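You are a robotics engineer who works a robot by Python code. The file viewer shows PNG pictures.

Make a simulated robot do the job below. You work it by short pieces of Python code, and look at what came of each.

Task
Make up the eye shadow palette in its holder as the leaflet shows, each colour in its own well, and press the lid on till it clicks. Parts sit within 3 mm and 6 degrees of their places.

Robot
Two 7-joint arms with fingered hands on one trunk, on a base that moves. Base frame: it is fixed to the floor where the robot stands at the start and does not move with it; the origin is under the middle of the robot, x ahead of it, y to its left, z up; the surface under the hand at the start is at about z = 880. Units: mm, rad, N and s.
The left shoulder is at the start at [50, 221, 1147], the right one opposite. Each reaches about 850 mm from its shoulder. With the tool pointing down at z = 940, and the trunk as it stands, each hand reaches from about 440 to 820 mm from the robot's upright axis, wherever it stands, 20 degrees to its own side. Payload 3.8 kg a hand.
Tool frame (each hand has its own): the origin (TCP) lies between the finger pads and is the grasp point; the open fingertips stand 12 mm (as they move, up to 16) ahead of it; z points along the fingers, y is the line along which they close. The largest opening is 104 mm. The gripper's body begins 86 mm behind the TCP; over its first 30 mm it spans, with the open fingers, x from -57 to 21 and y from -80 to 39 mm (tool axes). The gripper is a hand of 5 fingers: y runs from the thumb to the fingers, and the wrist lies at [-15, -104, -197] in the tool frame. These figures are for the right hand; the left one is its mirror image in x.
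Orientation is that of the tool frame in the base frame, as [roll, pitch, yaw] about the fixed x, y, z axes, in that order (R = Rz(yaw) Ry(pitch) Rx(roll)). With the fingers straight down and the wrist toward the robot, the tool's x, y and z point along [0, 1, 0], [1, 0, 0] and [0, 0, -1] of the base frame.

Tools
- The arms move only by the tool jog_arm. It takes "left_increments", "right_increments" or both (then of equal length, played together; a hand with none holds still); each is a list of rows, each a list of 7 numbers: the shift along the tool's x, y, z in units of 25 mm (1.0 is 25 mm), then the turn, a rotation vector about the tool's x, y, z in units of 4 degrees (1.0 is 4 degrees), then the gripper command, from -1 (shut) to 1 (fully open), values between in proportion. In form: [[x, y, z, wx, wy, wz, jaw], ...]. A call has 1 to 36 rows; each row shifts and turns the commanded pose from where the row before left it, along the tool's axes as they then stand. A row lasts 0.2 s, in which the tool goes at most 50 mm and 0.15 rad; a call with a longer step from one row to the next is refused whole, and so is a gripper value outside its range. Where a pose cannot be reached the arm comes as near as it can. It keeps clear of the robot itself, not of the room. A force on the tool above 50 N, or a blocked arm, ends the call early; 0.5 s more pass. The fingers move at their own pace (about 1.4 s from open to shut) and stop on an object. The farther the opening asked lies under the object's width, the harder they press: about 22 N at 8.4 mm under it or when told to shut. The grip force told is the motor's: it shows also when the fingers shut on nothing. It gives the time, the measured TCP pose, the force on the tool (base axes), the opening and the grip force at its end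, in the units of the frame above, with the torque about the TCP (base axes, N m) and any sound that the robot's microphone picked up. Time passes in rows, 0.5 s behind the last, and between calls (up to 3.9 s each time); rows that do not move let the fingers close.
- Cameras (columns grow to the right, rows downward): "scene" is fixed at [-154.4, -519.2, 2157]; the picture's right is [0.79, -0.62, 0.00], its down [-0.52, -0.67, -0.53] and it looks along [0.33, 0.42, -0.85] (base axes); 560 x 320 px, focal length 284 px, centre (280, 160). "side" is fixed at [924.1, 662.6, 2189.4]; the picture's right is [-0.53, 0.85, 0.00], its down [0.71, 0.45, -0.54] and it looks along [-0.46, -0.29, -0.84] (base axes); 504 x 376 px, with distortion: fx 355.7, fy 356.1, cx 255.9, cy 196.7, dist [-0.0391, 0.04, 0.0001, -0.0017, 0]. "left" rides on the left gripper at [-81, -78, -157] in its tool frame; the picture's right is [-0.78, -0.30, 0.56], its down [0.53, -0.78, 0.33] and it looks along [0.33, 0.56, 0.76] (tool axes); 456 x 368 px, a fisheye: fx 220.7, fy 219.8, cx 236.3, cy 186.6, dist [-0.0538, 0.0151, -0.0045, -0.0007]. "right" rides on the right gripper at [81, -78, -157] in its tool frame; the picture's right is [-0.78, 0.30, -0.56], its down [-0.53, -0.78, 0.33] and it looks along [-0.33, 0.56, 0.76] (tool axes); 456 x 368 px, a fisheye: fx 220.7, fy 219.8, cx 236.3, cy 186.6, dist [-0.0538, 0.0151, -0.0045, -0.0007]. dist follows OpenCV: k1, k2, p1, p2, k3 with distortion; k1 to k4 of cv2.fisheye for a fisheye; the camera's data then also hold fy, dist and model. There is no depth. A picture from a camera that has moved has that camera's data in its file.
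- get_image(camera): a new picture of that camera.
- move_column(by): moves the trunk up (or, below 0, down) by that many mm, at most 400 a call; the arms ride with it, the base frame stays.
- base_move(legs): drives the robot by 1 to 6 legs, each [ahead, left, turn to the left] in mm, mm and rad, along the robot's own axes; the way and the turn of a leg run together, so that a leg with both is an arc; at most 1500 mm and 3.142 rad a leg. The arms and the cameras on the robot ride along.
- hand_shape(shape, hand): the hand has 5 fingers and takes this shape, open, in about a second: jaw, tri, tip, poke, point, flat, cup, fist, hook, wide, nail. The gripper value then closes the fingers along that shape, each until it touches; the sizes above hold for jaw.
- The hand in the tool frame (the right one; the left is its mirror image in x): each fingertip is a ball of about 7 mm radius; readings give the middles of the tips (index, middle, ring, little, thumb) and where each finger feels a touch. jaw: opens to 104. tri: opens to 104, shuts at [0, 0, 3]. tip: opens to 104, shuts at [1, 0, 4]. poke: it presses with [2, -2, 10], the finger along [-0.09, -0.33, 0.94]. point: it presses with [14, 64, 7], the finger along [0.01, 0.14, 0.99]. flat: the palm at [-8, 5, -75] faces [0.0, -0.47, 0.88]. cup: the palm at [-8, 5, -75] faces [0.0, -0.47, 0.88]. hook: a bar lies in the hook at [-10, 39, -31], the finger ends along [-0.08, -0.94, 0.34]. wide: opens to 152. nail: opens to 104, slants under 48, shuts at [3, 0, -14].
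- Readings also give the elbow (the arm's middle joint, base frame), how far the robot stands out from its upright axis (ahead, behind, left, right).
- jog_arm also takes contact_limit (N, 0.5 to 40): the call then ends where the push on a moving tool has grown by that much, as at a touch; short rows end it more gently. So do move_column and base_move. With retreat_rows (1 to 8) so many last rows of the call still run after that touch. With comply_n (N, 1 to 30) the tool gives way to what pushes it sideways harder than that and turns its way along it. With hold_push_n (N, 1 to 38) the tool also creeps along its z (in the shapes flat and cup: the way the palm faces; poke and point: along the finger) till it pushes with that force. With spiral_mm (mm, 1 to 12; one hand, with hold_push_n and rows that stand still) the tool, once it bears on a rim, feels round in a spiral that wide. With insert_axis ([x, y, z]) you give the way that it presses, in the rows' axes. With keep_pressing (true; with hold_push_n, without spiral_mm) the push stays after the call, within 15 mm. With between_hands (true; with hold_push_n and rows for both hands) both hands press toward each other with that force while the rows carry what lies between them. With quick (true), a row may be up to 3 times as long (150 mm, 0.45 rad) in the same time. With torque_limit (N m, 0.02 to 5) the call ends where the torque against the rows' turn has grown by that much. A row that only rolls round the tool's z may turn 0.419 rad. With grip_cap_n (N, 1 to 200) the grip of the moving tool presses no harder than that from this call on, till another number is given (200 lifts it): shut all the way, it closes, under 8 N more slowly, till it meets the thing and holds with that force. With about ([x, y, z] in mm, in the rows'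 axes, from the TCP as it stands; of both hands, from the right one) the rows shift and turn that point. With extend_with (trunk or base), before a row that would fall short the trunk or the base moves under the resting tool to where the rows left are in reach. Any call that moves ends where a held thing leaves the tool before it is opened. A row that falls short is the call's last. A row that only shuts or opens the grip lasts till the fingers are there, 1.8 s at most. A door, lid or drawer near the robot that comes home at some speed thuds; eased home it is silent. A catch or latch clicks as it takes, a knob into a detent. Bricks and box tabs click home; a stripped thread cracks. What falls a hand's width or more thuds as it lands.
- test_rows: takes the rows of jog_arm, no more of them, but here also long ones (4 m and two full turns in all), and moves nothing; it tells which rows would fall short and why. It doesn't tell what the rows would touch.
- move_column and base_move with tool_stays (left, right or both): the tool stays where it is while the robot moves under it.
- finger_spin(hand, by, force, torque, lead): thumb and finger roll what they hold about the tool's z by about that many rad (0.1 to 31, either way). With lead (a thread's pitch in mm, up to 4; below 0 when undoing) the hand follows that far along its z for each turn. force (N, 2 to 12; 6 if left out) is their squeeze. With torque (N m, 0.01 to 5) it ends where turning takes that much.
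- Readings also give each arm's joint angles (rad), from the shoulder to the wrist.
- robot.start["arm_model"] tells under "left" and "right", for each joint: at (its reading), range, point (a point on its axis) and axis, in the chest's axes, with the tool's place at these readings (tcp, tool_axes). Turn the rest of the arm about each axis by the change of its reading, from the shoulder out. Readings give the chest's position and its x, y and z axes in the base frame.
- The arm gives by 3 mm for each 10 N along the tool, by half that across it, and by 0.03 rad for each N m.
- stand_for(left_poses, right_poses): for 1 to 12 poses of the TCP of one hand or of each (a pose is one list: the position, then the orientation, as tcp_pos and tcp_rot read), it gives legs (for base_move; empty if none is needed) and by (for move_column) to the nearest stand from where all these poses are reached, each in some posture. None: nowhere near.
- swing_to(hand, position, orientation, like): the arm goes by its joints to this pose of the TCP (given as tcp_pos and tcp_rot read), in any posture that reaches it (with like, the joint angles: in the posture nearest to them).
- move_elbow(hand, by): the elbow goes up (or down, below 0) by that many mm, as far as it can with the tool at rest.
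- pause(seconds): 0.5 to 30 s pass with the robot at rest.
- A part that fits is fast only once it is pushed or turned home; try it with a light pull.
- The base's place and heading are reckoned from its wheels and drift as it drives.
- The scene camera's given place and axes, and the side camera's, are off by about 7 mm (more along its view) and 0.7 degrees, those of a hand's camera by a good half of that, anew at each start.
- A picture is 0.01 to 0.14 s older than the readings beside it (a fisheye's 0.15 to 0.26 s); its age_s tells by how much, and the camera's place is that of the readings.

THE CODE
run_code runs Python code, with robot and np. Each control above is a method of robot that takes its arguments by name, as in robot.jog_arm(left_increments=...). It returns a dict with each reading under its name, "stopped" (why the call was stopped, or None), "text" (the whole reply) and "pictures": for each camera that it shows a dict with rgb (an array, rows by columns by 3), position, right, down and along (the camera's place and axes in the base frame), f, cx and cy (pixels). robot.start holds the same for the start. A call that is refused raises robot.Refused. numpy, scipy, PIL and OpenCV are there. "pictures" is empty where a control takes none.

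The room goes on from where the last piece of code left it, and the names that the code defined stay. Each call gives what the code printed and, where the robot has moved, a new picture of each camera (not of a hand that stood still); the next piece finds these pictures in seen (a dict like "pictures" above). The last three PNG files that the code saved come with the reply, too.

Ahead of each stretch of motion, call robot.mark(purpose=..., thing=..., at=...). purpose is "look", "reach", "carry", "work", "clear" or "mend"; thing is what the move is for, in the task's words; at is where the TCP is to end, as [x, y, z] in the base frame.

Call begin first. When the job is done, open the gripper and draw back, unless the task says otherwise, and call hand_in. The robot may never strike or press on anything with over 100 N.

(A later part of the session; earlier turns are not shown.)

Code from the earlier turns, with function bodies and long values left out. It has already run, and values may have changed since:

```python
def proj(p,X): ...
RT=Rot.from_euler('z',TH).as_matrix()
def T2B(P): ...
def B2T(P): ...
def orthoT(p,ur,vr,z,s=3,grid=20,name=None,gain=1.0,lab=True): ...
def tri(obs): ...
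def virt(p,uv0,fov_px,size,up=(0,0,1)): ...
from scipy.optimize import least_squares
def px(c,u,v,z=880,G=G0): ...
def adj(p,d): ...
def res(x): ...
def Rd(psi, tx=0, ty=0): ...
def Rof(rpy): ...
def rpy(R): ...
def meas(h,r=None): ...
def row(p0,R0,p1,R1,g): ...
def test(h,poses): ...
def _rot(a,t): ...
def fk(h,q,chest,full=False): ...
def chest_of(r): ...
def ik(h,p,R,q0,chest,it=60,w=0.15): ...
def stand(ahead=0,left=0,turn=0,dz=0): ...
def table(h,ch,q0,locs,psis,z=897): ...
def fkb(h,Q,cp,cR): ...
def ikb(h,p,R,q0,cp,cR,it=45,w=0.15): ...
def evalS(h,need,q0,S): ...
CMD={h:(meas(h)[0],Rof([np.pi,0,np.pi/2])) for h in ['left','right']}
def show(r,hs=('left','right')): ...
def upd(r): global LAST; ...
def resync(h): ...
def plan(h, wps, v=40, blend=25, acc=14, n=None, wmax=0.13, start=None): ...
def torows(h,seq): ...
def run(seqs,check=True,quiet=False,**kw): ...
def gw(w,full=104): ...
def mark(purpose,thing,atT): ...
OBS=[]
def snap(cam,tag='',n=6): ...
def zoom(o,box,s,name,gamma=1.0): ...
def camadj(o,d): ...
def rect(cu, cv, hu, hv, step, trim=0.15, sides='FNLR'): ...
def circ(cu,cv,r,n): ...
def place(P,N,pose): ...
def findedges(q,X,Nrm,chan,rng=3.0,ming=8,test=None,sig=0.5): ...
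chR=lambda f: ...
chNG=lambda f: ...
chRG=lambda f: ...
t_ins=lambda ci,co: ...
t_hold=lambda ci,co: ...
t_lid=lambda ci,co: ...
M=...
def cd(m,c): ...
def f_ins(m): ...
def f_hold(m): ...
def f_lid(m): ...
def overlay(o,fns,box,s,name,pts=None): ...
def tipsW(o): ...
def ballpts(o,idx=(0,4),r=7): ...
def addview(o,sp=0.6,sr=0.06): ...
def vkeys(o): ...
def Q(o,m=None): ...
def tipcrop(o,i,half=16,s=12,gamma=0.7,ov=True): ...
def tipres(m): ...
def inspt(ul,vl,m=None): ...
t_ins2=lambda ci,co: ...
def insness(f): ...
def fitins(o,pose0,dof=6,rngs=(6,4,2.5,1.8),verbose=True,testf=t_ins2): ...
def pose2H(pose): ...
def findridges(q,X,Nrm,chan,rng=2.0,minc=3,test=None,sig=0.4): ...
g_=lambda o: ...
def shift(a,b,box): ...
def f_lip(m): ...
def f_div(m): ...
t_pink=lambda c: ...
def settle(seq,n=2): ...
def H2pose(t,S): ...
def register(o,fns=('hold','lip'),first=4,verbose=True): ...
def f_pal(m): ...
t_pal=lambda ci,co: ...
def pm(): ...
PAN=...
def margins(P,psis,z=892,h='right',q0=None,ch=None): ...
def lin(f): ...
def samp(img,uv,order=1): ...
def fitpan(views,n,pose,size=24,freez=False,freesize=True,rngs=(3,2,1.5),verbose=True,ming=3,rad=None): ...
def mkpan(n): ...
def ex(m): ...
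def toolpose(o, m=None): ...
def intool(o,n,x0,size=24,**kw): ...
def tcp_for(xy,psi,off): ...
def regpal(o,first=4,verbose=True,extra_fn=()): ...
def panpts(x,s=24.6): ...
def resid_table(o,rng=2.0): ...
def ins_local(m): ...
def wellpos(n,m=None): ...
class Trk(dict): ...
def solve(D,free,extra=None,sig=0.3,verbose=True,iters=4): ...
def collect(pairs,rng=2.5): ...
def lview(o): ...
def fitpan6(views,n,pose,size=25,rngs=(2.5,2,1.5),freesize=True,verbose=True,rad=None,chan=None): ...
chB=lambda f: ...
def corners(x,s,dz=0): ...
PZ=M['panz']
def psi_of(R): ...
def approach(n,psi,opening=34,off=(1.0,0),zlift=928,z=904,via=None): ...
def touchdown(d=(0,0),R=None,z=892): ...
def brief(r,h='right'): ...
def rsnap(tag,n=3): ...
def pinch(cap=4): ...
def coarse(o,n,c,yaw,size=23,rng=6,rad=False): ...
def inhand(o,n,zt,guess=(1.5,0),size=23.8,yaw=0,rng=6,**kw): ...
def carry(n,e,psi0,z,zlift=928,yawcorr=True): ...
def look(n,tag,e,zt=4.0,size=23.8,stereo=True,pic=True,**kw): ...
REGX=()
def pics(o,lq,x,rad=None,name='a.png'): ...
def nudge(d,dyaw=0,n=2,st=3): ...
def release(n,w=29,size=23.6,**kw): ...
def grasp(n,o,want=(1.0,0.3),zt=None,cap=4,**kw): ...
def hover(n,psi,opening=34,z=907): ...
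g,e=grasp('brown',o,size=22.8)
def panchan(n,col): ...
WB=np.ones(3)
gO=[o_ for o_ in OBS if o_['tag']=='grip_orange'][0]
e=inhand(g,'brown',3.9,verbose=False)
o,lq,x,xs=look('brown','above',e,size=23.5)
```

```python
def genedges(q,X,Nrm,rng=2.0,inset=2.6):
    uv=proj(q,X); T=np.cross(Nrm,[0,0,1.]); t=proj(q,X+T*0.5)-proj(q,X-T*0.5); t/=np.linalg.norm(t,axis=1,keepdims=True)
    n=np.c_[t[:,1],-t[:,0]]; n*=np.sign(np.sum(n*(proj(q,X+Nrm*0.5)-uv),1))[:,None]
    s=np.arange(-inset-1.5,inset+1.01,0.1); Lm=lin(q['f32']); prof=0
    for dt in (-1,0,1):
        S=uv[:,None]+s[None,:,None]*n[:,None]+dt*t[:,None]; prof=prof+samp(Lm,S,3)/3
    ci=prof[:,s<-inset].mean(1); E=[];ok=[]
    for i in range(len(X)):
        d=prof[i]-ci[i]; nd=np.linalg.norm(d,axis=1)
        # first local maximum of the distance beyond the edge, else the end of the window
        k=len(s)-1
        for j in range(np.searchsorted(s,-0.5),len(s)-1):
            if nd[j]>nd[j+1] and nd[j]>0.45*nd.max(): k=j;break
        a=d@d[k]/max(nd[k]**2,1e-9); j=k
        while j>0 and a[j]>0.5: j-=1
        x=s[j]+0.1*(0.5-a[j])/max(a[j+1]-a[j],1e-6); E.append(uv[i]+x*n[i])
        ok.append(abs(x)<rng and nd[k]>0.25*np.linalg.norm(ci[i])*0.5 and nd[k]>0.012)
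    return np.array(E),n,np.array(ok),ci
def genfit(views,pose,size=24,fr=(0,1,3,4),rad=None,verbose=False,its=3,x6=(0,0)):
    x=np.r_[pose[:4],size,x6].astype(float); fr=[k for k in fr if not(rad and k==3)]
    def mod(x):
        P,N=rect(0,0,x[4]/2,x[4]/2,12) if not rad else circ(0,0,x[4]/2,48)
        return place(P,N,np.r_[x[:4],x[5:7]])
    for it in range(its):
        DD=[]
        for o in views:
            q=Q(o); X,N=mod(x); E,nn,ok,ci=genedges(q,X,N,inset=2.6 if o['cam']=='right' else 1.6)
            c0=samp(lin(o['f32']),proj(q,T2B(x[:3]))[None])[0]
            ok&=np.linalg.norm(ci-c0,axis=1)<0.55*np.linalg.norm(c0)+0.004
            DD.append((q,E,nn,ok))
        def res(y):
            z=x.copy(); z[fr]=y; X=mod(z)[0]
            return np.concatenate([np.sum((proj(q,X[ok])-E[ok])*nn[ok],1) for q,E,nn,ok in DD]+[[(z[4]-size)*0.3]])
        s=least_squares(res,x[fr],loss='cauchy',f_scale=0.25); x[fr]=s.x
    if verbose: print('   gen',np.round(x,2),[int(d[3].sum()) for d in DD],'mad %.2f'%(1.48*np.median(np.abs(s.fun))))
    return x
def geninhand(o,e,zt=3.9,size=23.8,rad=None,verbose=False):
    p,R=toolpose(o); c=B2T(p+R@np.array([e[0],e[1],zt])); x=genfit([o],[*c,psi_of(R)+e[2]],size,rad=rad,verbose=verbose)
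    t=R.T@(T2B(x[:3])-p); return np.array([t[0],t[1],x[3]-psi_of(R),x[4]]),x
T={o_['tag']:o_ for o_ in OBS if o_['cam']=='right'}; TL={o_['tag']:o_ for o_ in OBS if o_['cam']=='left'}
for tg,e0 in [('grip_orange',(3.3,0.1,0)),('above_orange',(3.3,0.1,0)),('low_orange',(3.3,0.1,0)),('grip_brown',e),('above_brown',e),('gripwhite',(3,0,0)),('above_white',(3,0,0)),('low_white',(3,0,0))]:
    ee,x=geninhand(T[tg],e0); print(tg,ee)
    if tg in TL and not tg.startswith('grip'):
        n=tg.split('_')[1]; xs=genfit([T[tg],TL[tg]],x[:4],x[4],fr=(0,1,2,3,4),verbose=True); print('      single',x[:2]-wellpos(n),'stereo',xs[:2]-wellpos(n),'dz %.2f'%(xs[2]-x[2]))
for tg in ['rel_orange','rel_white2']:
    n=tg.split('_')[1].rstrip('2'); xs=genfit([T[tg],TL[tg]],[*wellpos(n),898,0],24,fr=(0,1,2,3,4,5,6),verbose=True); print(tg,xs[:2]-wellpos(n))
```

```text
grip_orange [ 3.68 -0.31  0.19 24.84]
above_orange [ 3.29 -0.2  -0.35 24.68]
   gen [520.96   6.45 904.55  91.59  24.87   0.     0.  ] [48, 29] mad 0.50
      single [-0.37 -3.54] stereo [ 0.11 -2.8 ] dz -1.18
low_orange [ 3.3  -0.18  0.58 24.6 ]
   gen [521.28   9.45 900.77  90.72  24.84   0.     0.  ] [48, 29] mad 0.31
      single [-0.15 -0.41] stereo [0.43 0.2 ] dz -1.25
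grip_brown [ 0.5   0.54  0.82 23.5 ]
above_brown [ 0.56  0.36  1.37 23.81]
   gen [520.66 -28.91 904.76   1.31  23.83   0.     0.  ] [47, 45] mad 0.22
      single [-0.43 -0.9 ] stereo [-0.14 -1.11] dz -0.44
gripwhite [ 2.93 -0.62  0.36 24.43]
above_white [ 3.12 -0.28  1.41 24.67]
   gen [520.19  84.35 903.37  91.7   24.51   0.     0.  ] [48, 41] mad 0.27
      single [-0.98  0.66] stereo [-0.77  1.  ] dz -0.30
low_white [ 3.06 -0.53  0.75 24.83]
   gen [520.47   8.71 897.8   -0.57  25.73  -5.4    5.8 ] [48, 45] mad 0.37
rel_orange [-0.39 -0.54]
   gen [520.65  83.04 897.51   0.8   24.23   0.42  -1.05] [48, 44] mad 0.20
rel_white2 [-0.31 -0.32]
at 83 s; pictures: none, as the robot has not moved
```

```python
def look(n,tag,g,e,zt=4.0,pic=True,rad=None,size=24.0):
    o=rsnap(tag+'_'+n); regpal(o,4,False,REGX); p,R=toolpose(o); w=wellpos(n); Rt=RT.T@R
    pred=B2T(p+R@np.array([e[0],e[1],zt]))
    eg,_=geninhand(g,e,size=size,rad=rad); eo,x=geninhand(o,e,size=size,rad=rad); slip=eo[:3]-eg[:3]
    lq=snap('left',tag+'_'+n,3); lview(lq)
    xs=genfit([o,lq],x[:4],x[4],fr=(0,1,2,3,4),rad=rad)
    yaw=lambda a:(a-M['pyaw']+45)%90-45
    print('tool',B2T(p),'cmd',B2T(CMD['right'][0]),'slip',slip)
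    a=pred[:2]-w; b=a+(Rt@[slip[0],slip[1],0])[:2]; bias=(Rt@[e[0]-eg[0],e[1]-eg[1],0])[:2]
    print('  pred',a,'yaw %.2f'%yaw(psi_of(R)+e[2]),'| with slip',b,'yaw %.2f'%yaw(psi_of(R)+e[2]+slip[2]),'| gen stereo',xs[:2]-w,'z %.1f (pred %.1f)'%(xs[2],pred[2]),'yaw %.2f'%yaw(xs[3]))
    res=dict(o=o,lq=lq,pred=a,slip=b,yaw=yaw(psi_of(R)+e[2]),yaws=yaw(psi_of(R)+e[2]+slip[2]),z=p[2],gs=xs[:2]-w)
    if n not in('brown','black','grey','white'):
        xc=fitpan([o,lq],n,[*pred,psi_of(R)+e[2]],size,freez=True,rngs=(1.5,1.2),verbose=False,rad=rad)
        print('  chroma stereo',xc[:2]-w,'z %.1f'%xc[2],'yaw %.2f'%yaw(xc[3]),'size %.1f'%xc[4]); res['cs']=xc[:2]-w; res['csyaw']=yaw(xc[3])
    if pic: pics(o,lq,np.r_[pred,psi_of(R)+e[2],size],rad)
    return res
def release(n,w=29,size=24.0,rad=None):
    p,R=CMD['right']; r=run({'right':[(p,R,gw(w))]*2},check=False,quiet=True); brief(r); return verify(n,size,rad)
def verify(n,size=24.0,rad=None):
    o=rsnap('rel_'+n); regpal(o,3,False,REGX); lq=snap('left','rel_'+n,3); lview(lq); w=wellpos(n)
    x=genfit([o,lq],[*w,898,M['pyaw']],size,fr=(0,1,2,3,4,5,6),rad=rad,its=4)
    print(n,'gen: off',x[:2]-w,'z %.1f'%x[2],'yaw %.1f'%(x[3]-M['pyaw']),'tilt',x[5:7],'size %.1f'%x[4])
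    if n not in('brown','black','grey','white'):
        y=fitpan6([o,lq],n,[*w,898,M['pyaw']],size,rngs=(2,1.5,1.2),verbose=False,rad=rad)
        print(n,'chroma: off',y[:2]-w,'z %.1f'%y[2],'yaw %.1f'%(y[3]-M['pyaw']),'tilt',y[4:6],'size %.1f'%y[6])
    pics(o,lq,np.r_[w,898,M['pyaw'],size],rad); return x
nudge([0.6,0.5,-1.6],-0.4,n=1)
s=look('brown','low',g,e)
```

```text
t 83.4 T [521.66 -26.97 906.5 ] F [-0.16  0.46  0.05] w 19.1 touch [[-0.3, 13.3, 3.8], None, None, None, [0.0, -12.9, 3.9]]  []
tool [521.46 -28.54 907.35] cmd [521.22 -28.38 909.4 ] slip [ 0.05 -0.1   1.06]
  pred [0.86 0.34] yaw -0.60 | with slip [0.76 0.39] yaw 0.46 | gen stereo [ 1.55 -0.41] z 903.0 (pred 903.4) yaw 1.69
at 83 s; pictures: scene, side, a.png
```

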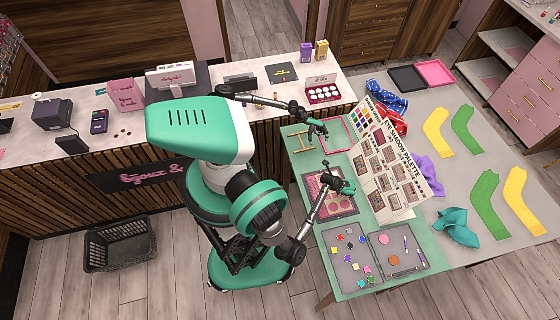

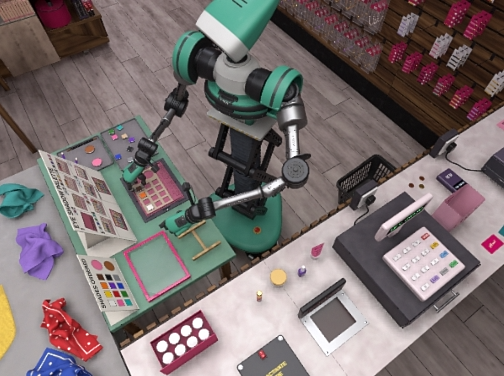

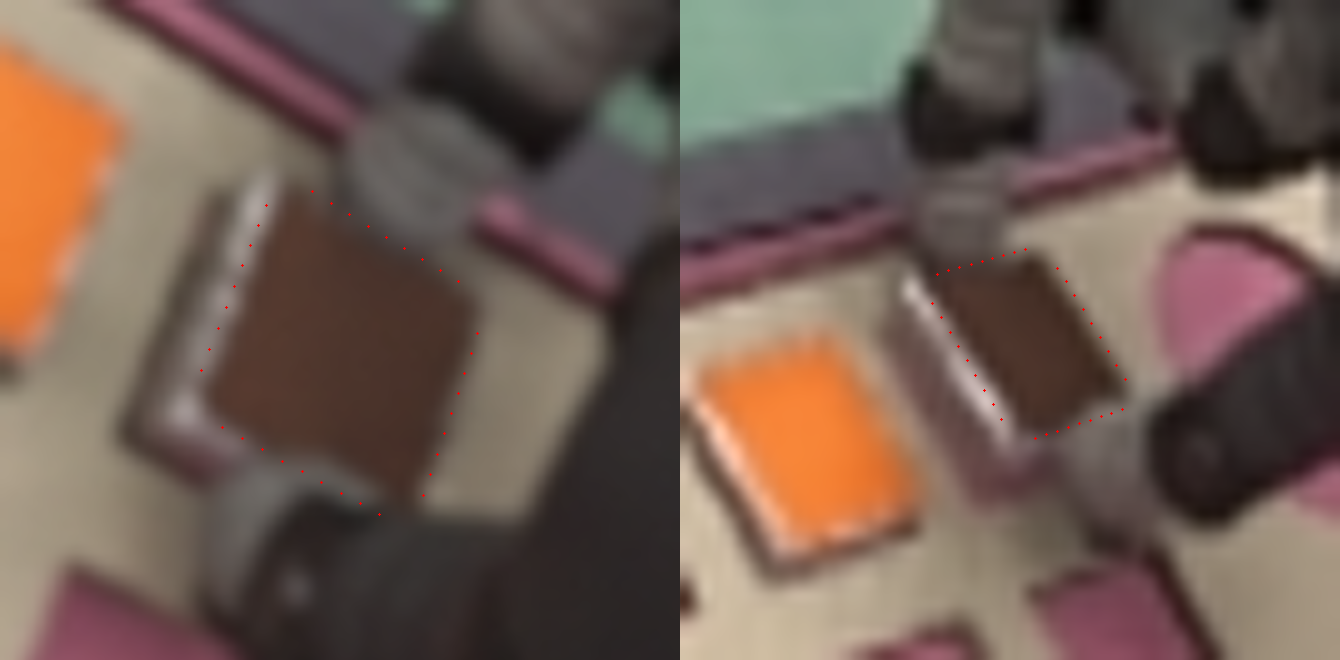

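```python
nudge([-0.9,-0.1,0],-0.3,n=1,st=2)
s=look('brown','low2',g,e)
```

```text
t 84.1 T [520.9  -27.74 908.9 ] F [-0.15 -0.02  0.19] w 19.0 touch [[0.0, 13.2, 4.0], None, None, None, [0.6, -13.4, 3.8]]  []
tool [520.03 -29.19 906.95] cmd [520.32 -28.48 909.4 ] slip [ 0.29 -0.49 -0.7 ]
  pred [-0.56 -0.32] yaw -1.05 | with slip [-1.04 -0.02] yaw -1.76 | gen stereo [-0.44 -0.75] z 902.7 (pred 903.0) yaw -0.76
at 84 s; pictures: scene, side, a.png
```

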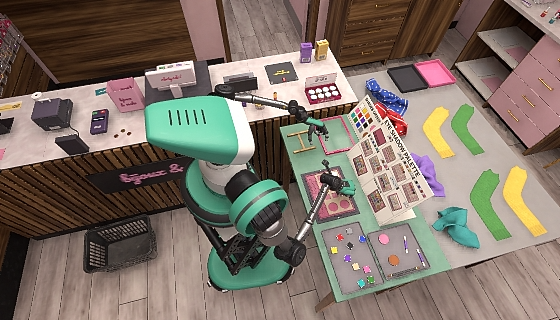

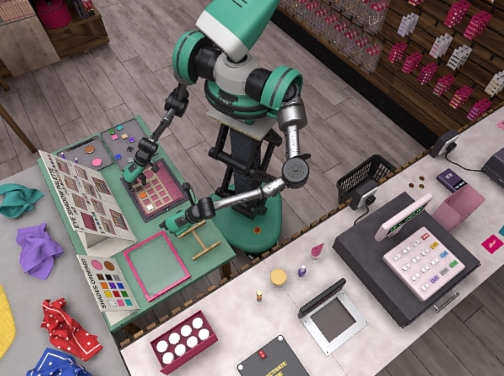

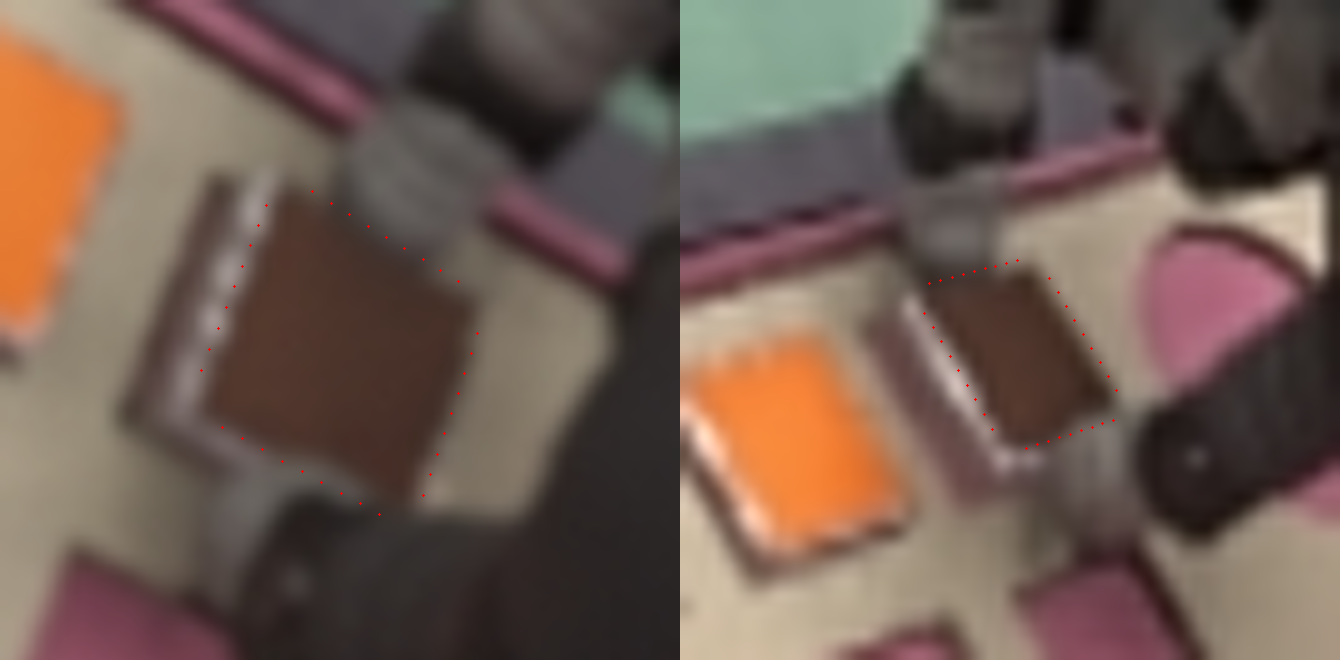

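```python
r=upd(robot.pause(seconds=0.5)); brief(r)
s=look('brown','low3',g,e)
```

```text
t 84.6 T [520.99 -27.7  909.  ] F [0.23 0.47 0.23] w 19.0 touch [[-0.1, 12.9, 3.8], None, None, None, [0.3, -13.2, 4.5]]  []
tool [520.24 -29.13 907.03] cmd [520.32 -28.48 909.4 ] slip [0.25 0.66 0.24]
  pred [-0.35 -0.26] yaw -1.08 | with slip [ 0.32 -0.02] yaw -0.84 | gen stereo [ 0.11 -0.84] z 902.5 (pred 903.0) yaw 0.09
at 85 s; pictures: scene, side, a.png
```

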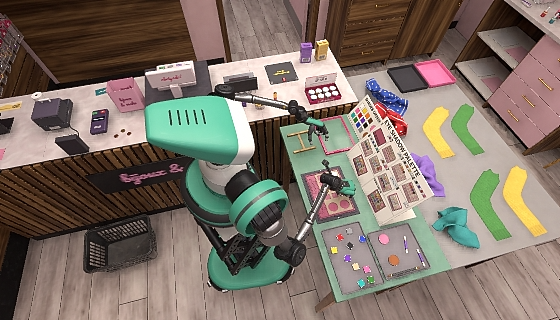

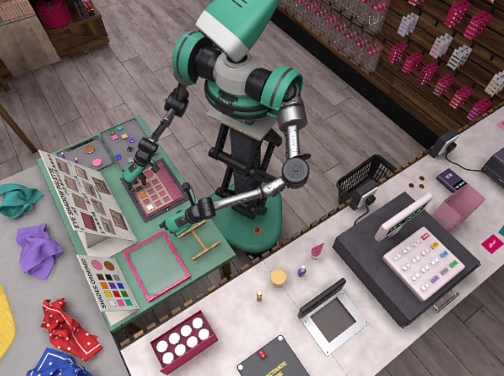

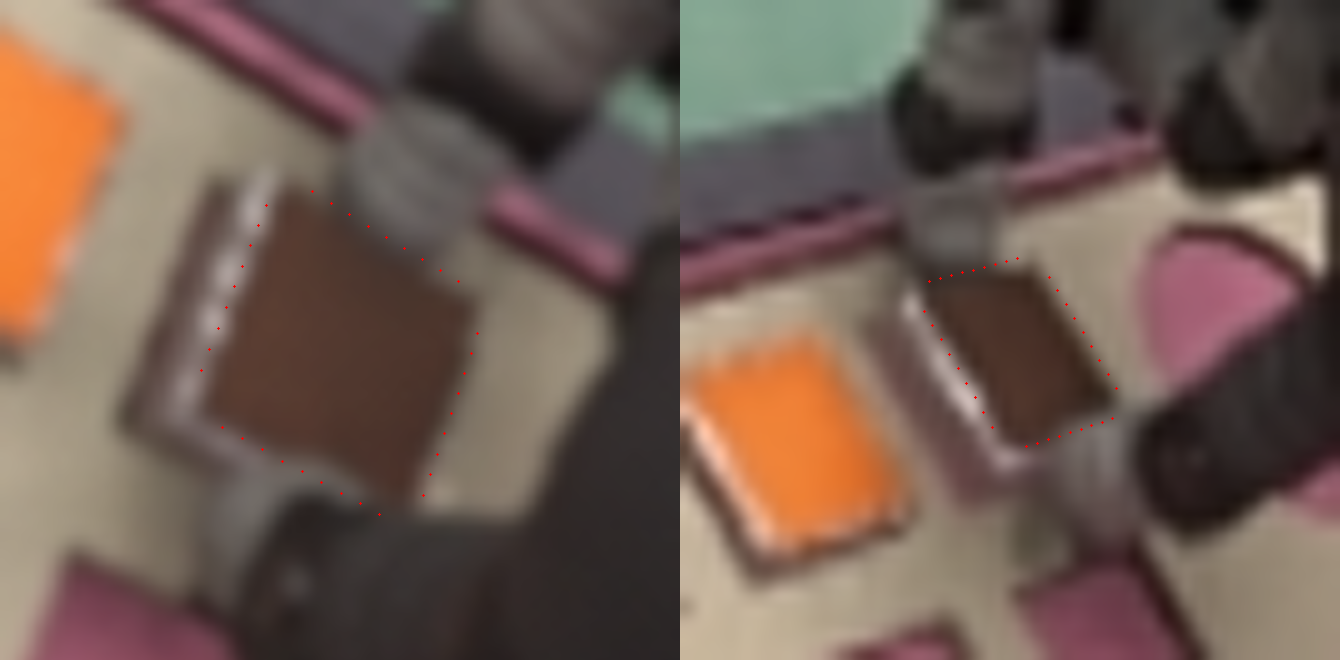

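```python
x=release('brown',size=23.7)
```

```text
t 86.0 T [519.35 -26.46 908.6 ] F [-0.61 -0.08  0.28] w 30.4 touch [[4.1, 26.7, 9.6], None, None, None, None]  []
brown gen: off [-0.06 -0.03] z 897.7 yaw -1.8 tilt [0.57 1.58] size 23.8
at 86 s; pictures: scene, right, side, a.png
```

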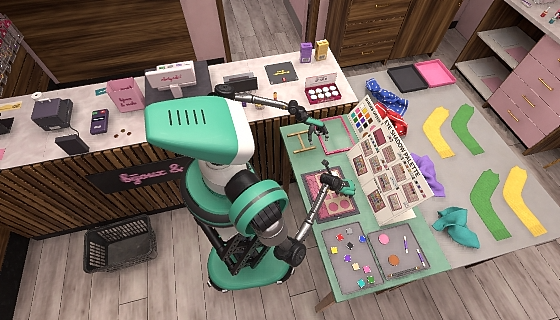

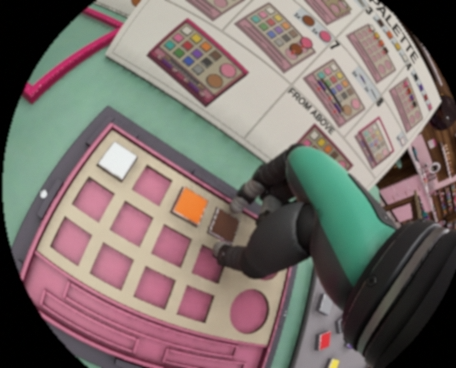

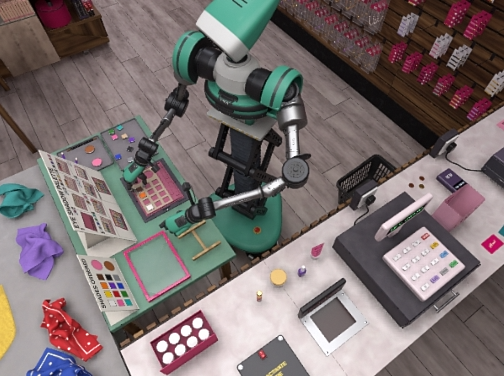

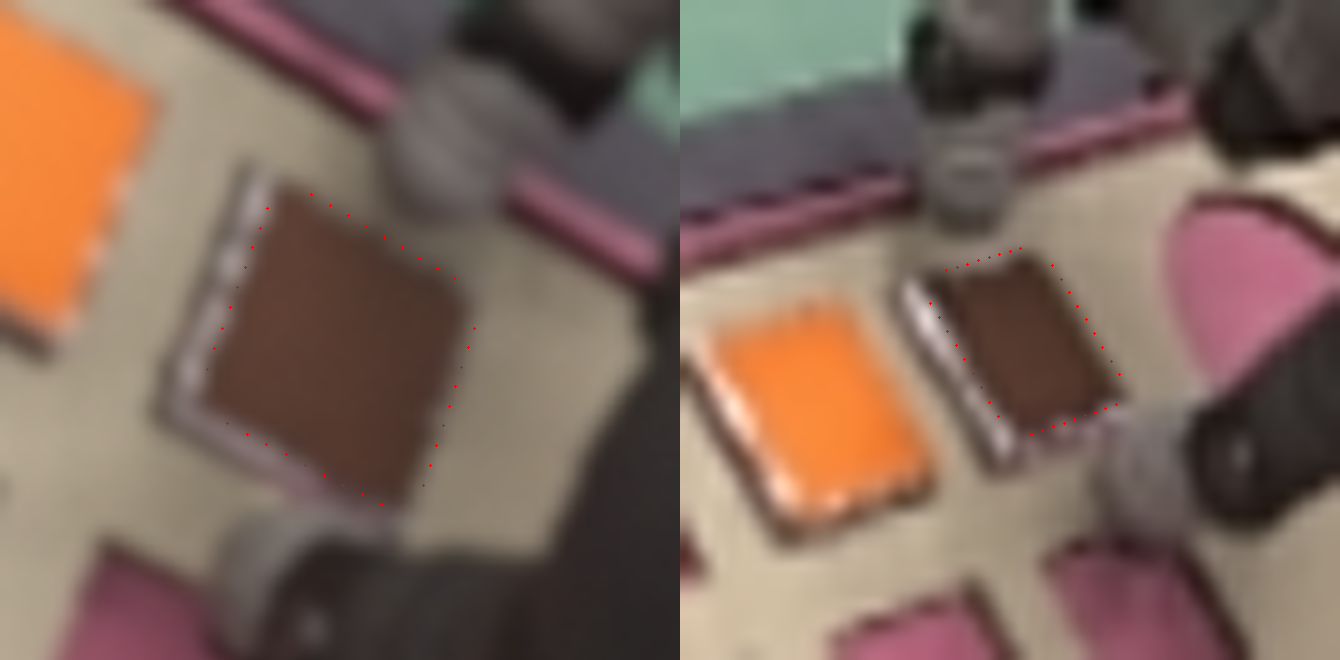

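```python
o=hover('yellow',M['yellow_y']+90)
g,e=grasp('yellow',o,size=24.3)
carry('yellow',e,90,914)
s=look('yellow','above',g,e)
```

```text
t 89.7 T [ 387.44 -275.01  905.9 ] F [ 0.51  0.14 -0.3 ] w 32.9 touch None  []
 yellow [ 386.96 -276.66  891.63   79.55   23.93] [35] mad 0.15
seen at [-1.49 -0.82  1.17]
t 91.3 T [ 390.75 -277.05  895.  ] F [ 0.34 -0.28  1.  ] w 33.6 touch [None, None, None, None, [4.2, -28.1, 12.1]] STOP []
t 92.6 T [ 390.43 -277.08  894.8 ] F [-0.01 -0.28  1.71] w 25.4 touch [[1.4, 14.9, 3.0], None, None, None, [1.1, -14.9, 4.8]]  []
 yellow [ 387.29 -276.94  892.13   80.95   23.78] [35] mad 0.29
in hand [1.67 1.29 1.27]
t 96.5 T [521.76  47.35 916.3 ] F [ 0.11 -0.24 -0.03] w 25.3 touch [[1.5, 13.5, 3.7], None, None, None, [1.3, -12.4, 2.8]]  []
tool [522.5   46.26 915.62] cmd [522.55  44.98 914.  ] slip [0.35 0.48 2.39]
  pred [-0.04  1.32] yaw -0.58 | with slip [-0.38  1.81] yaw 1.82 | gen stereo [-0.93  1.17] z 912.1 (pred 911.6) yaw 0.80
  chroma stereo [-0.86  1.02] z 912.3 yaw -1.98 size 23.6
at 97 s; pictures: scene, right, side, b.png, a.png
```

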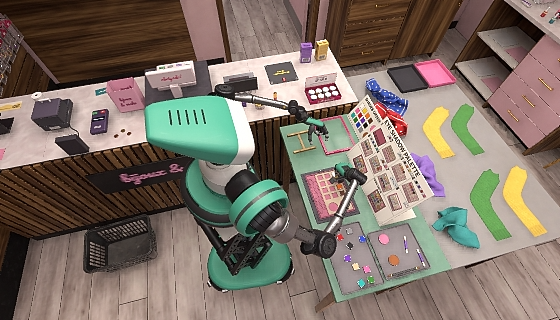

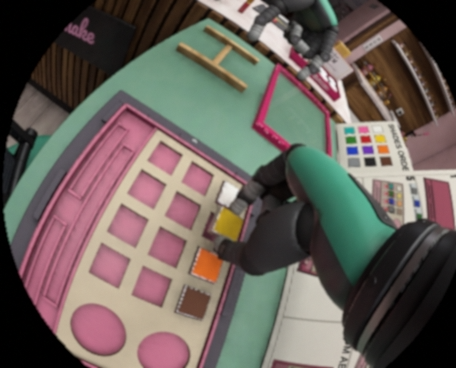

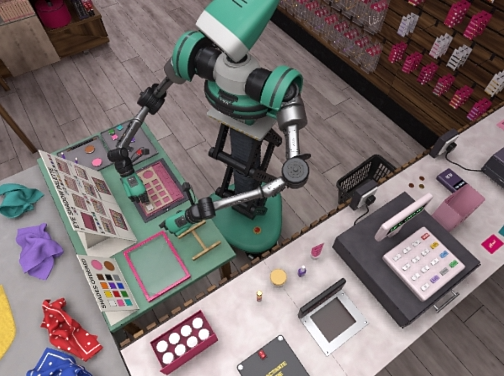

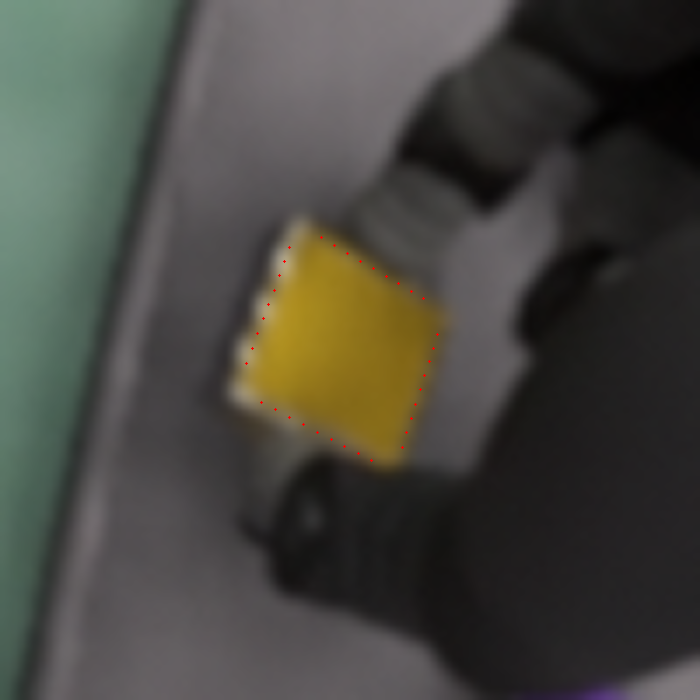

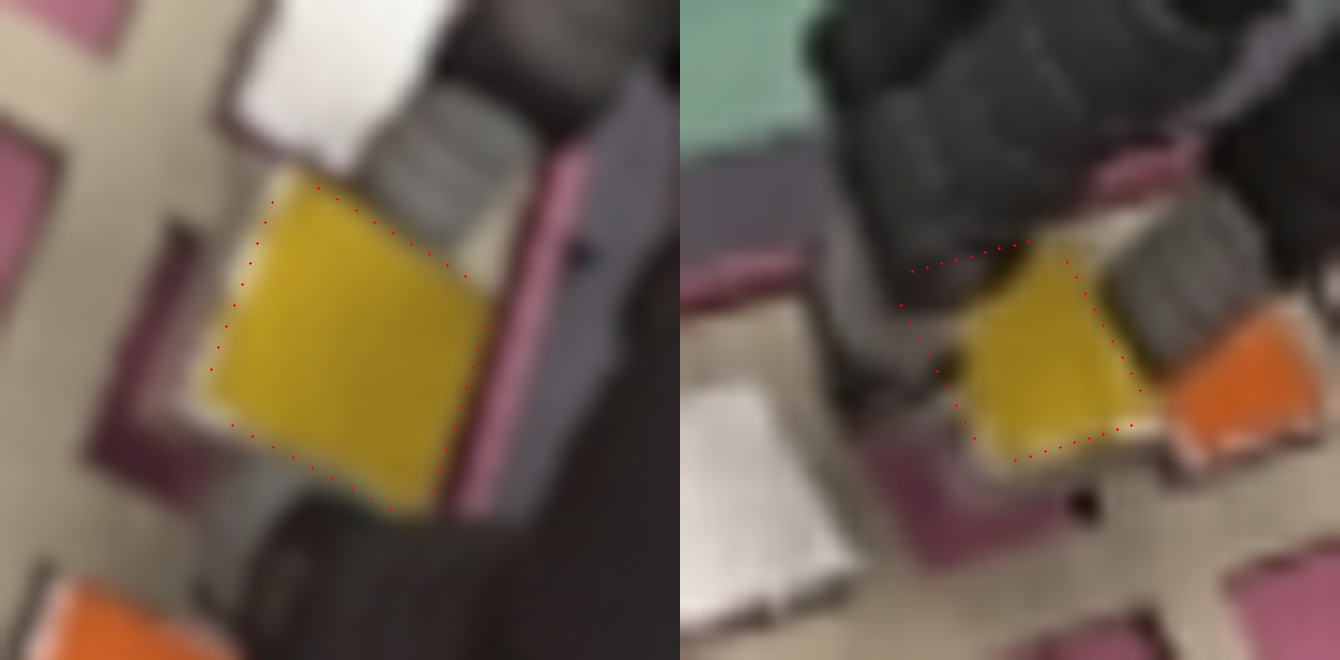

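```python
nudge([0.4,-0.85,-4.7],0.3)
s=look('yellow','low',g,e,zt=3.3)
```

```text
t 97.6 T [522.14  46.97 912.4 ] F [ 0.14 -0.19 -0.38] w 24.4 touch [[1.3, 14.2, 2.8], None, None, None, [0.2, -11.4, 3.5]]  []
tool [522.51  45.26 910.45] cmd [522.95  44.13 909.3 ] slip [0.26 0.96 5.94]
  pred [-0.03  0.31] yaw -0.07 | with slip [-0.27  1.27] yaw 5.87 | gen stereo [-0.37  0.87] z 906.4 (pred 907.2) yaw 5.30
  chroma stereo [-0.39  0.48] z 906.9 yaw 1.39 size 23.4
at 98 s; pictures: scene, right, side, a.png
```

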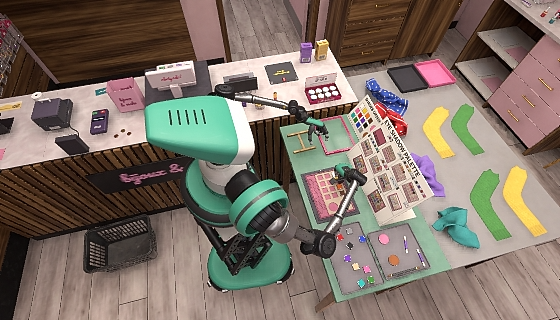

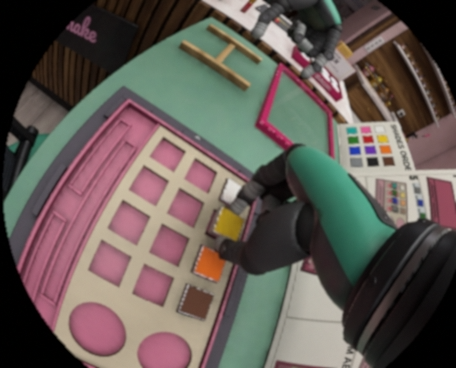

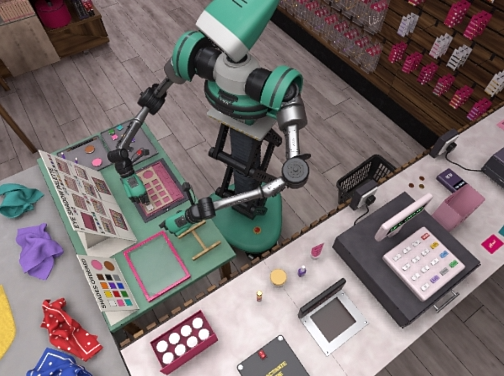

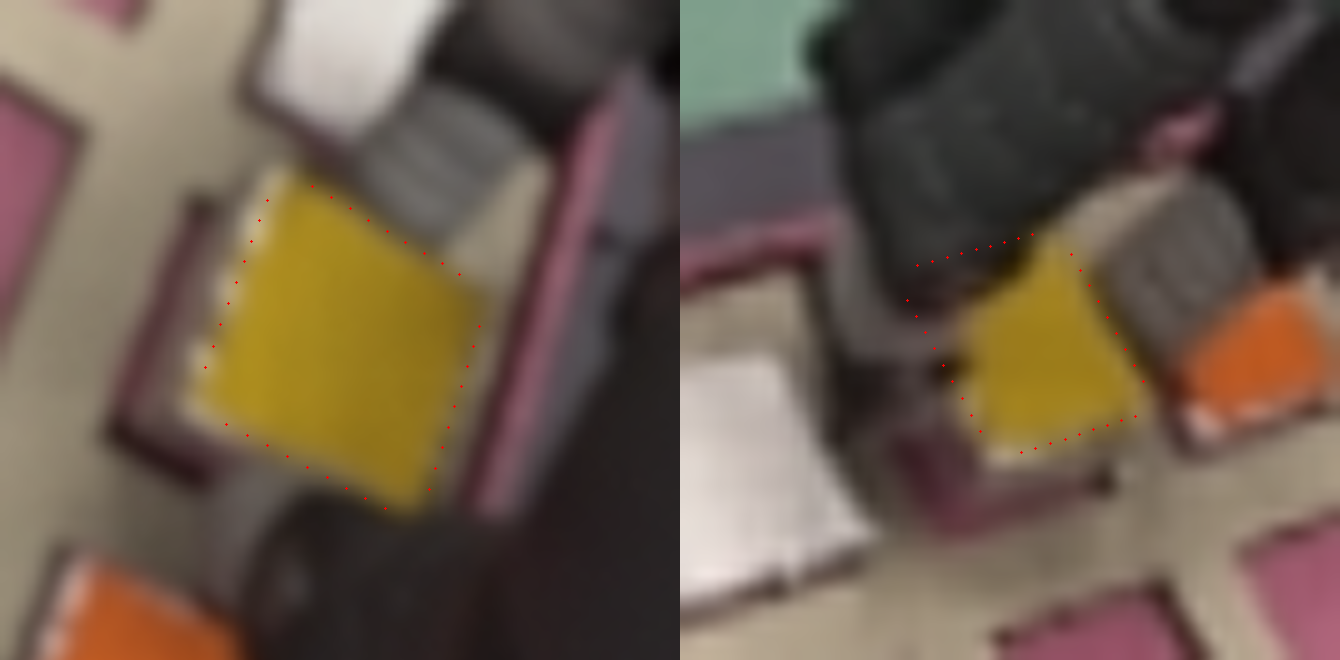

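```python
x=release('yellow',w=30)
```

```text
t 98.8 T [522.14  46.97 912.5 ] F [-0.18 -0.26  0.24] w 26.1 touch None  []
yellow gen: off [-0.48 -0.15] z 897.5 yaw -0.7 tilt [ 0.08 -0.86] size 24.2
yellow chroma: off [-0.37  0.01] z 897.6 yaw -0.9 tilt [-0.04 -0.88] size 23.7
at 99 s; pictures: scene, side, a.png
```

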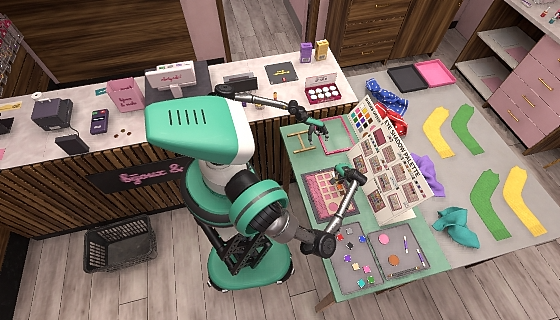

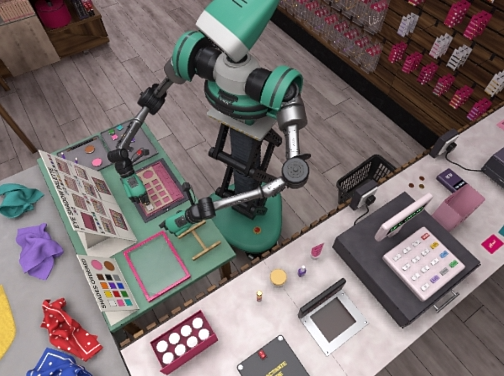

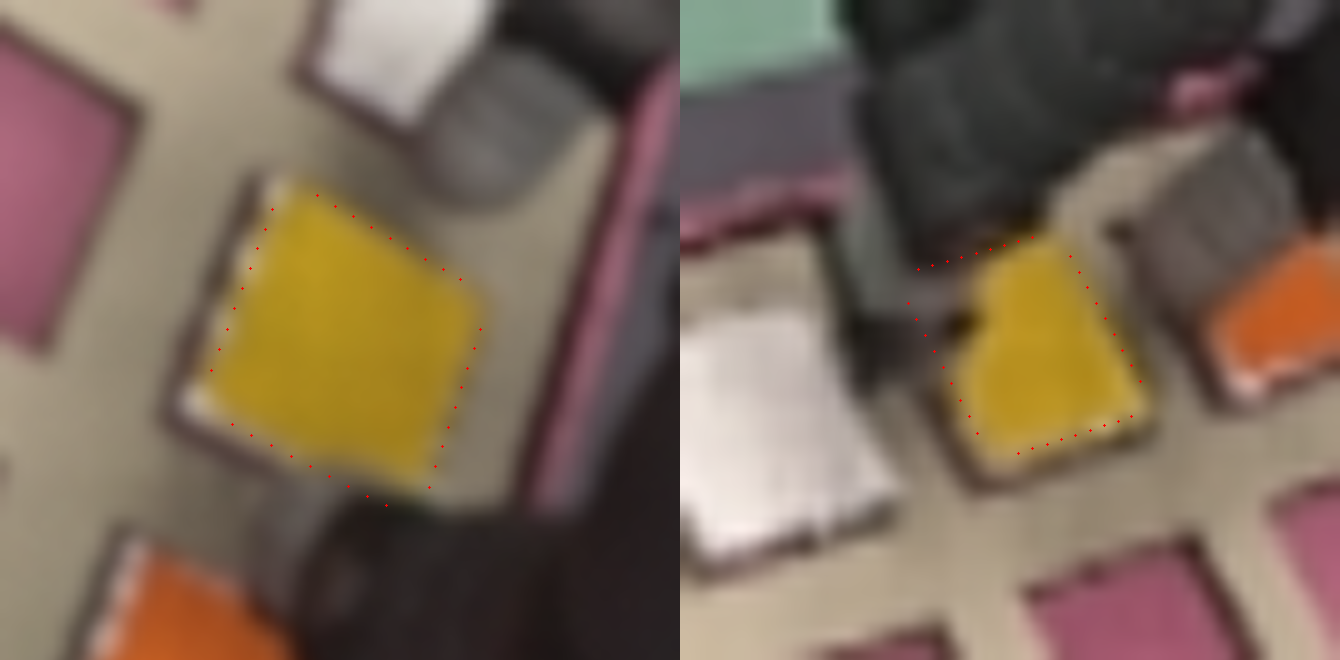

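```python
o=hover('pink',M['pink_y']+0.5,opening=33)
g,e=grasp('pink',o,want=(2.5,0.0),size=24.4)
carry('pink',e,90,911.5)
s=look('pink','above',g,e)
```

```text
t 102.9 T [ 492.86 -388.76  907.9 ] F [ 0.02  0.1  -0.17] w 32.6 touch None  []
   pink [ 496.11 -385.89  891.64   -2.36   23.96] [36] mad 0.16
seen at [3.56 2.72 0.93]
t 104.6 T [ 496.86 -388.4   895.  ] F [ 0.13 -0.05  0.8 ] w 32.9 touch [None, None, None, None, [2.7, -28.5, 11.4]] STOP []
t 105.9 T [ 496.91 -388.27  895.2 ] F [0.16 0.18 1.85] w 19.9 touch [[1.8, 15.1, 5.5], None, None, None, [0.0, -12.9, 3.8]]  []
   pink [ 498.69 -385.91  891.76   -1.     23.67] [36] mad 0.42
in hand [2.61 0.99 1.31]
t 110.5 T [486.13  83.07 913.3 ] F [0.01 0.13 0.03] w 21.0 touch [[-0.3, 13.9, 4.9], None, None, None, [-0.7, -12.1, 3.0]]  []
tool [486.3   82.52 912.4 ] cmd [485.54  82.36 911.5 ] slip [ 0.64 -0.39 -0.59]
  pred [0.76 0.19] yaw -0.19 | with slip [ 0.11 -0.18] yaw -0.78 | gen stereo [ 0.4  -0.28] z 907.5 (pred 908.4) yaw -1.18
  chroma stereo [ 0.28 -0.15] z 908.8 yaw -0.58 size 23.6
at 111 s; pictures: scene, right, side, b.png, a.png
```

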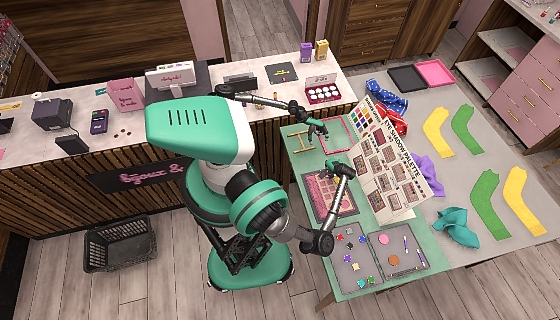

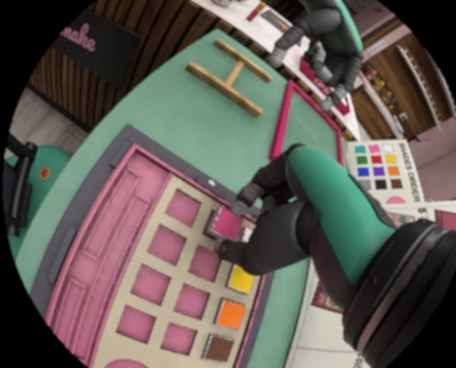

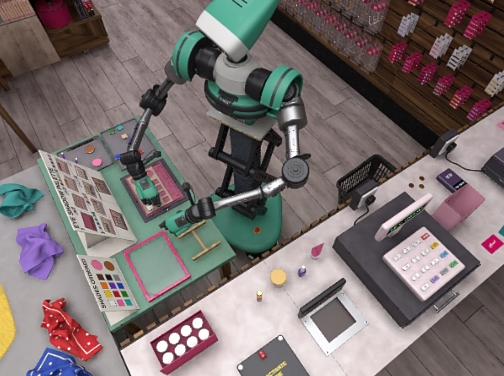

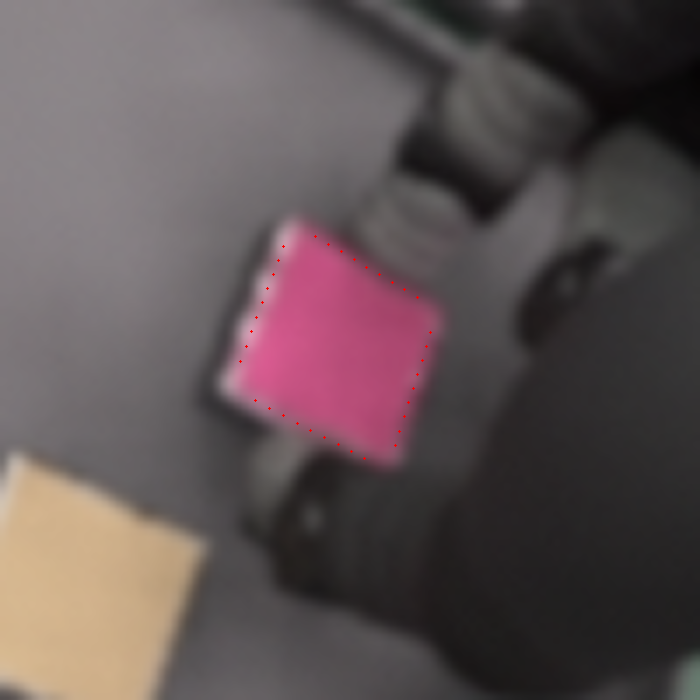

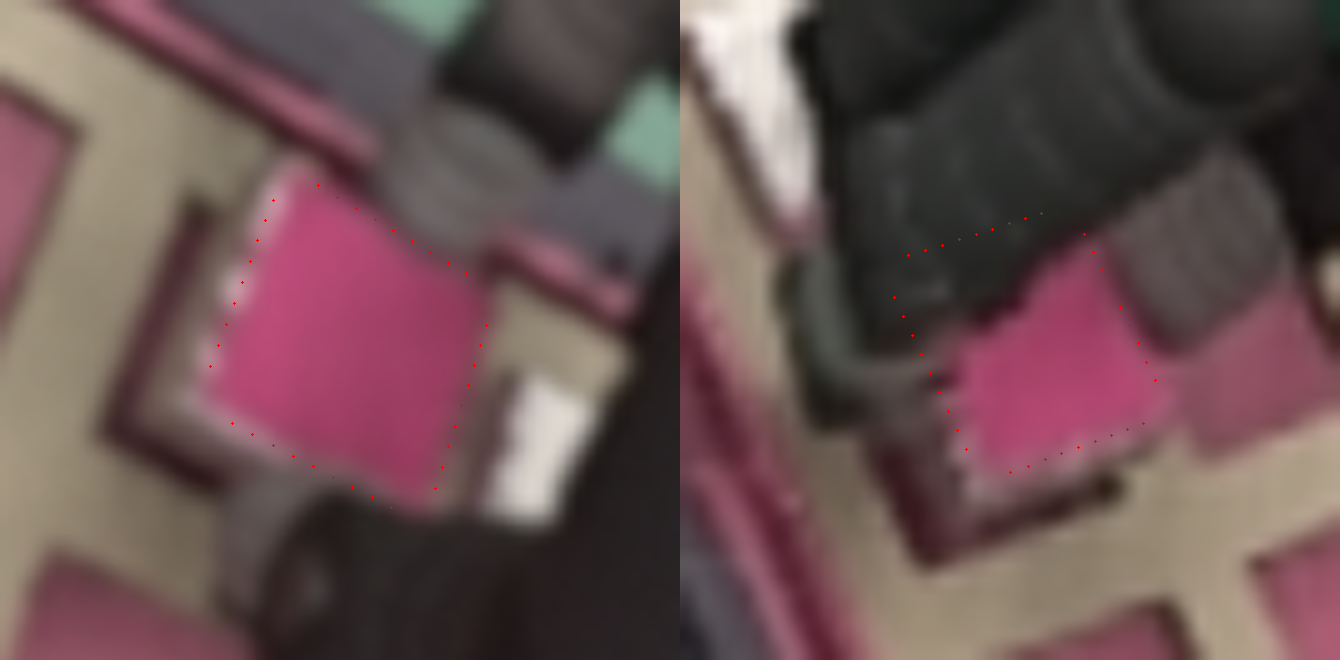

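```python
def finish(n,s,g,e,zrel,zt=4.0,gain=0.85,tol=0.5,d=None,dyaw=None,w=30,**kw):
    est=lambda s:(0.35*s['pred']+0.65*s['cs']) if 'cs' in s else s['pred']
    d=est(s) if d is None else np.array(d)
    if dyaw is None: dyaw=(0.6*s['yaw']+0.4*s['csyaw']) if 'cs' in s else s['yaw']
    if kw.get('rad'): dyaw=0
    nudge([-gain*d[0],-gain*d[1],zrel-s['z']],-dyaw if abs(dyaw)>0.4 else 0)
    s=look(n,'low',g,e,zt=zt,**kw); d=est(s); print('estimate',d)
    if np.abs(d).max()<tol: return release(n,w=w,**kw)
    print('NOT released'); return s
x=finish('pink',s,g,e,908.0)
```

```text
t 111.6 T [484.92  84.07 909.8 ] F [ 0.16 -0.15 -0.61] w 20.2 touch [[-0.5, 13.6, 3.6], None, None, None, [-1.5, -12.0, 3.1]]  []
tool [485.46  83.19 907.64] cmd [485.16  82.38 907.1 ] slip [-0.17 -0.25  2.9 ]
  pred [-0.09  0.86] yaw -0.22 | with slip [0.08 0.6 ] yaw 2.69 | gen stereo [0.3  0.64] z 902.7 (pred 903.7) yaw 2.23
  chroma stereo [0.19 0.73] z 903.8 yaw 2.57 size 23.6
estimate [0.09 0.78]
NOT released
at 112 s; pictures: scene, right, side, a.png
```

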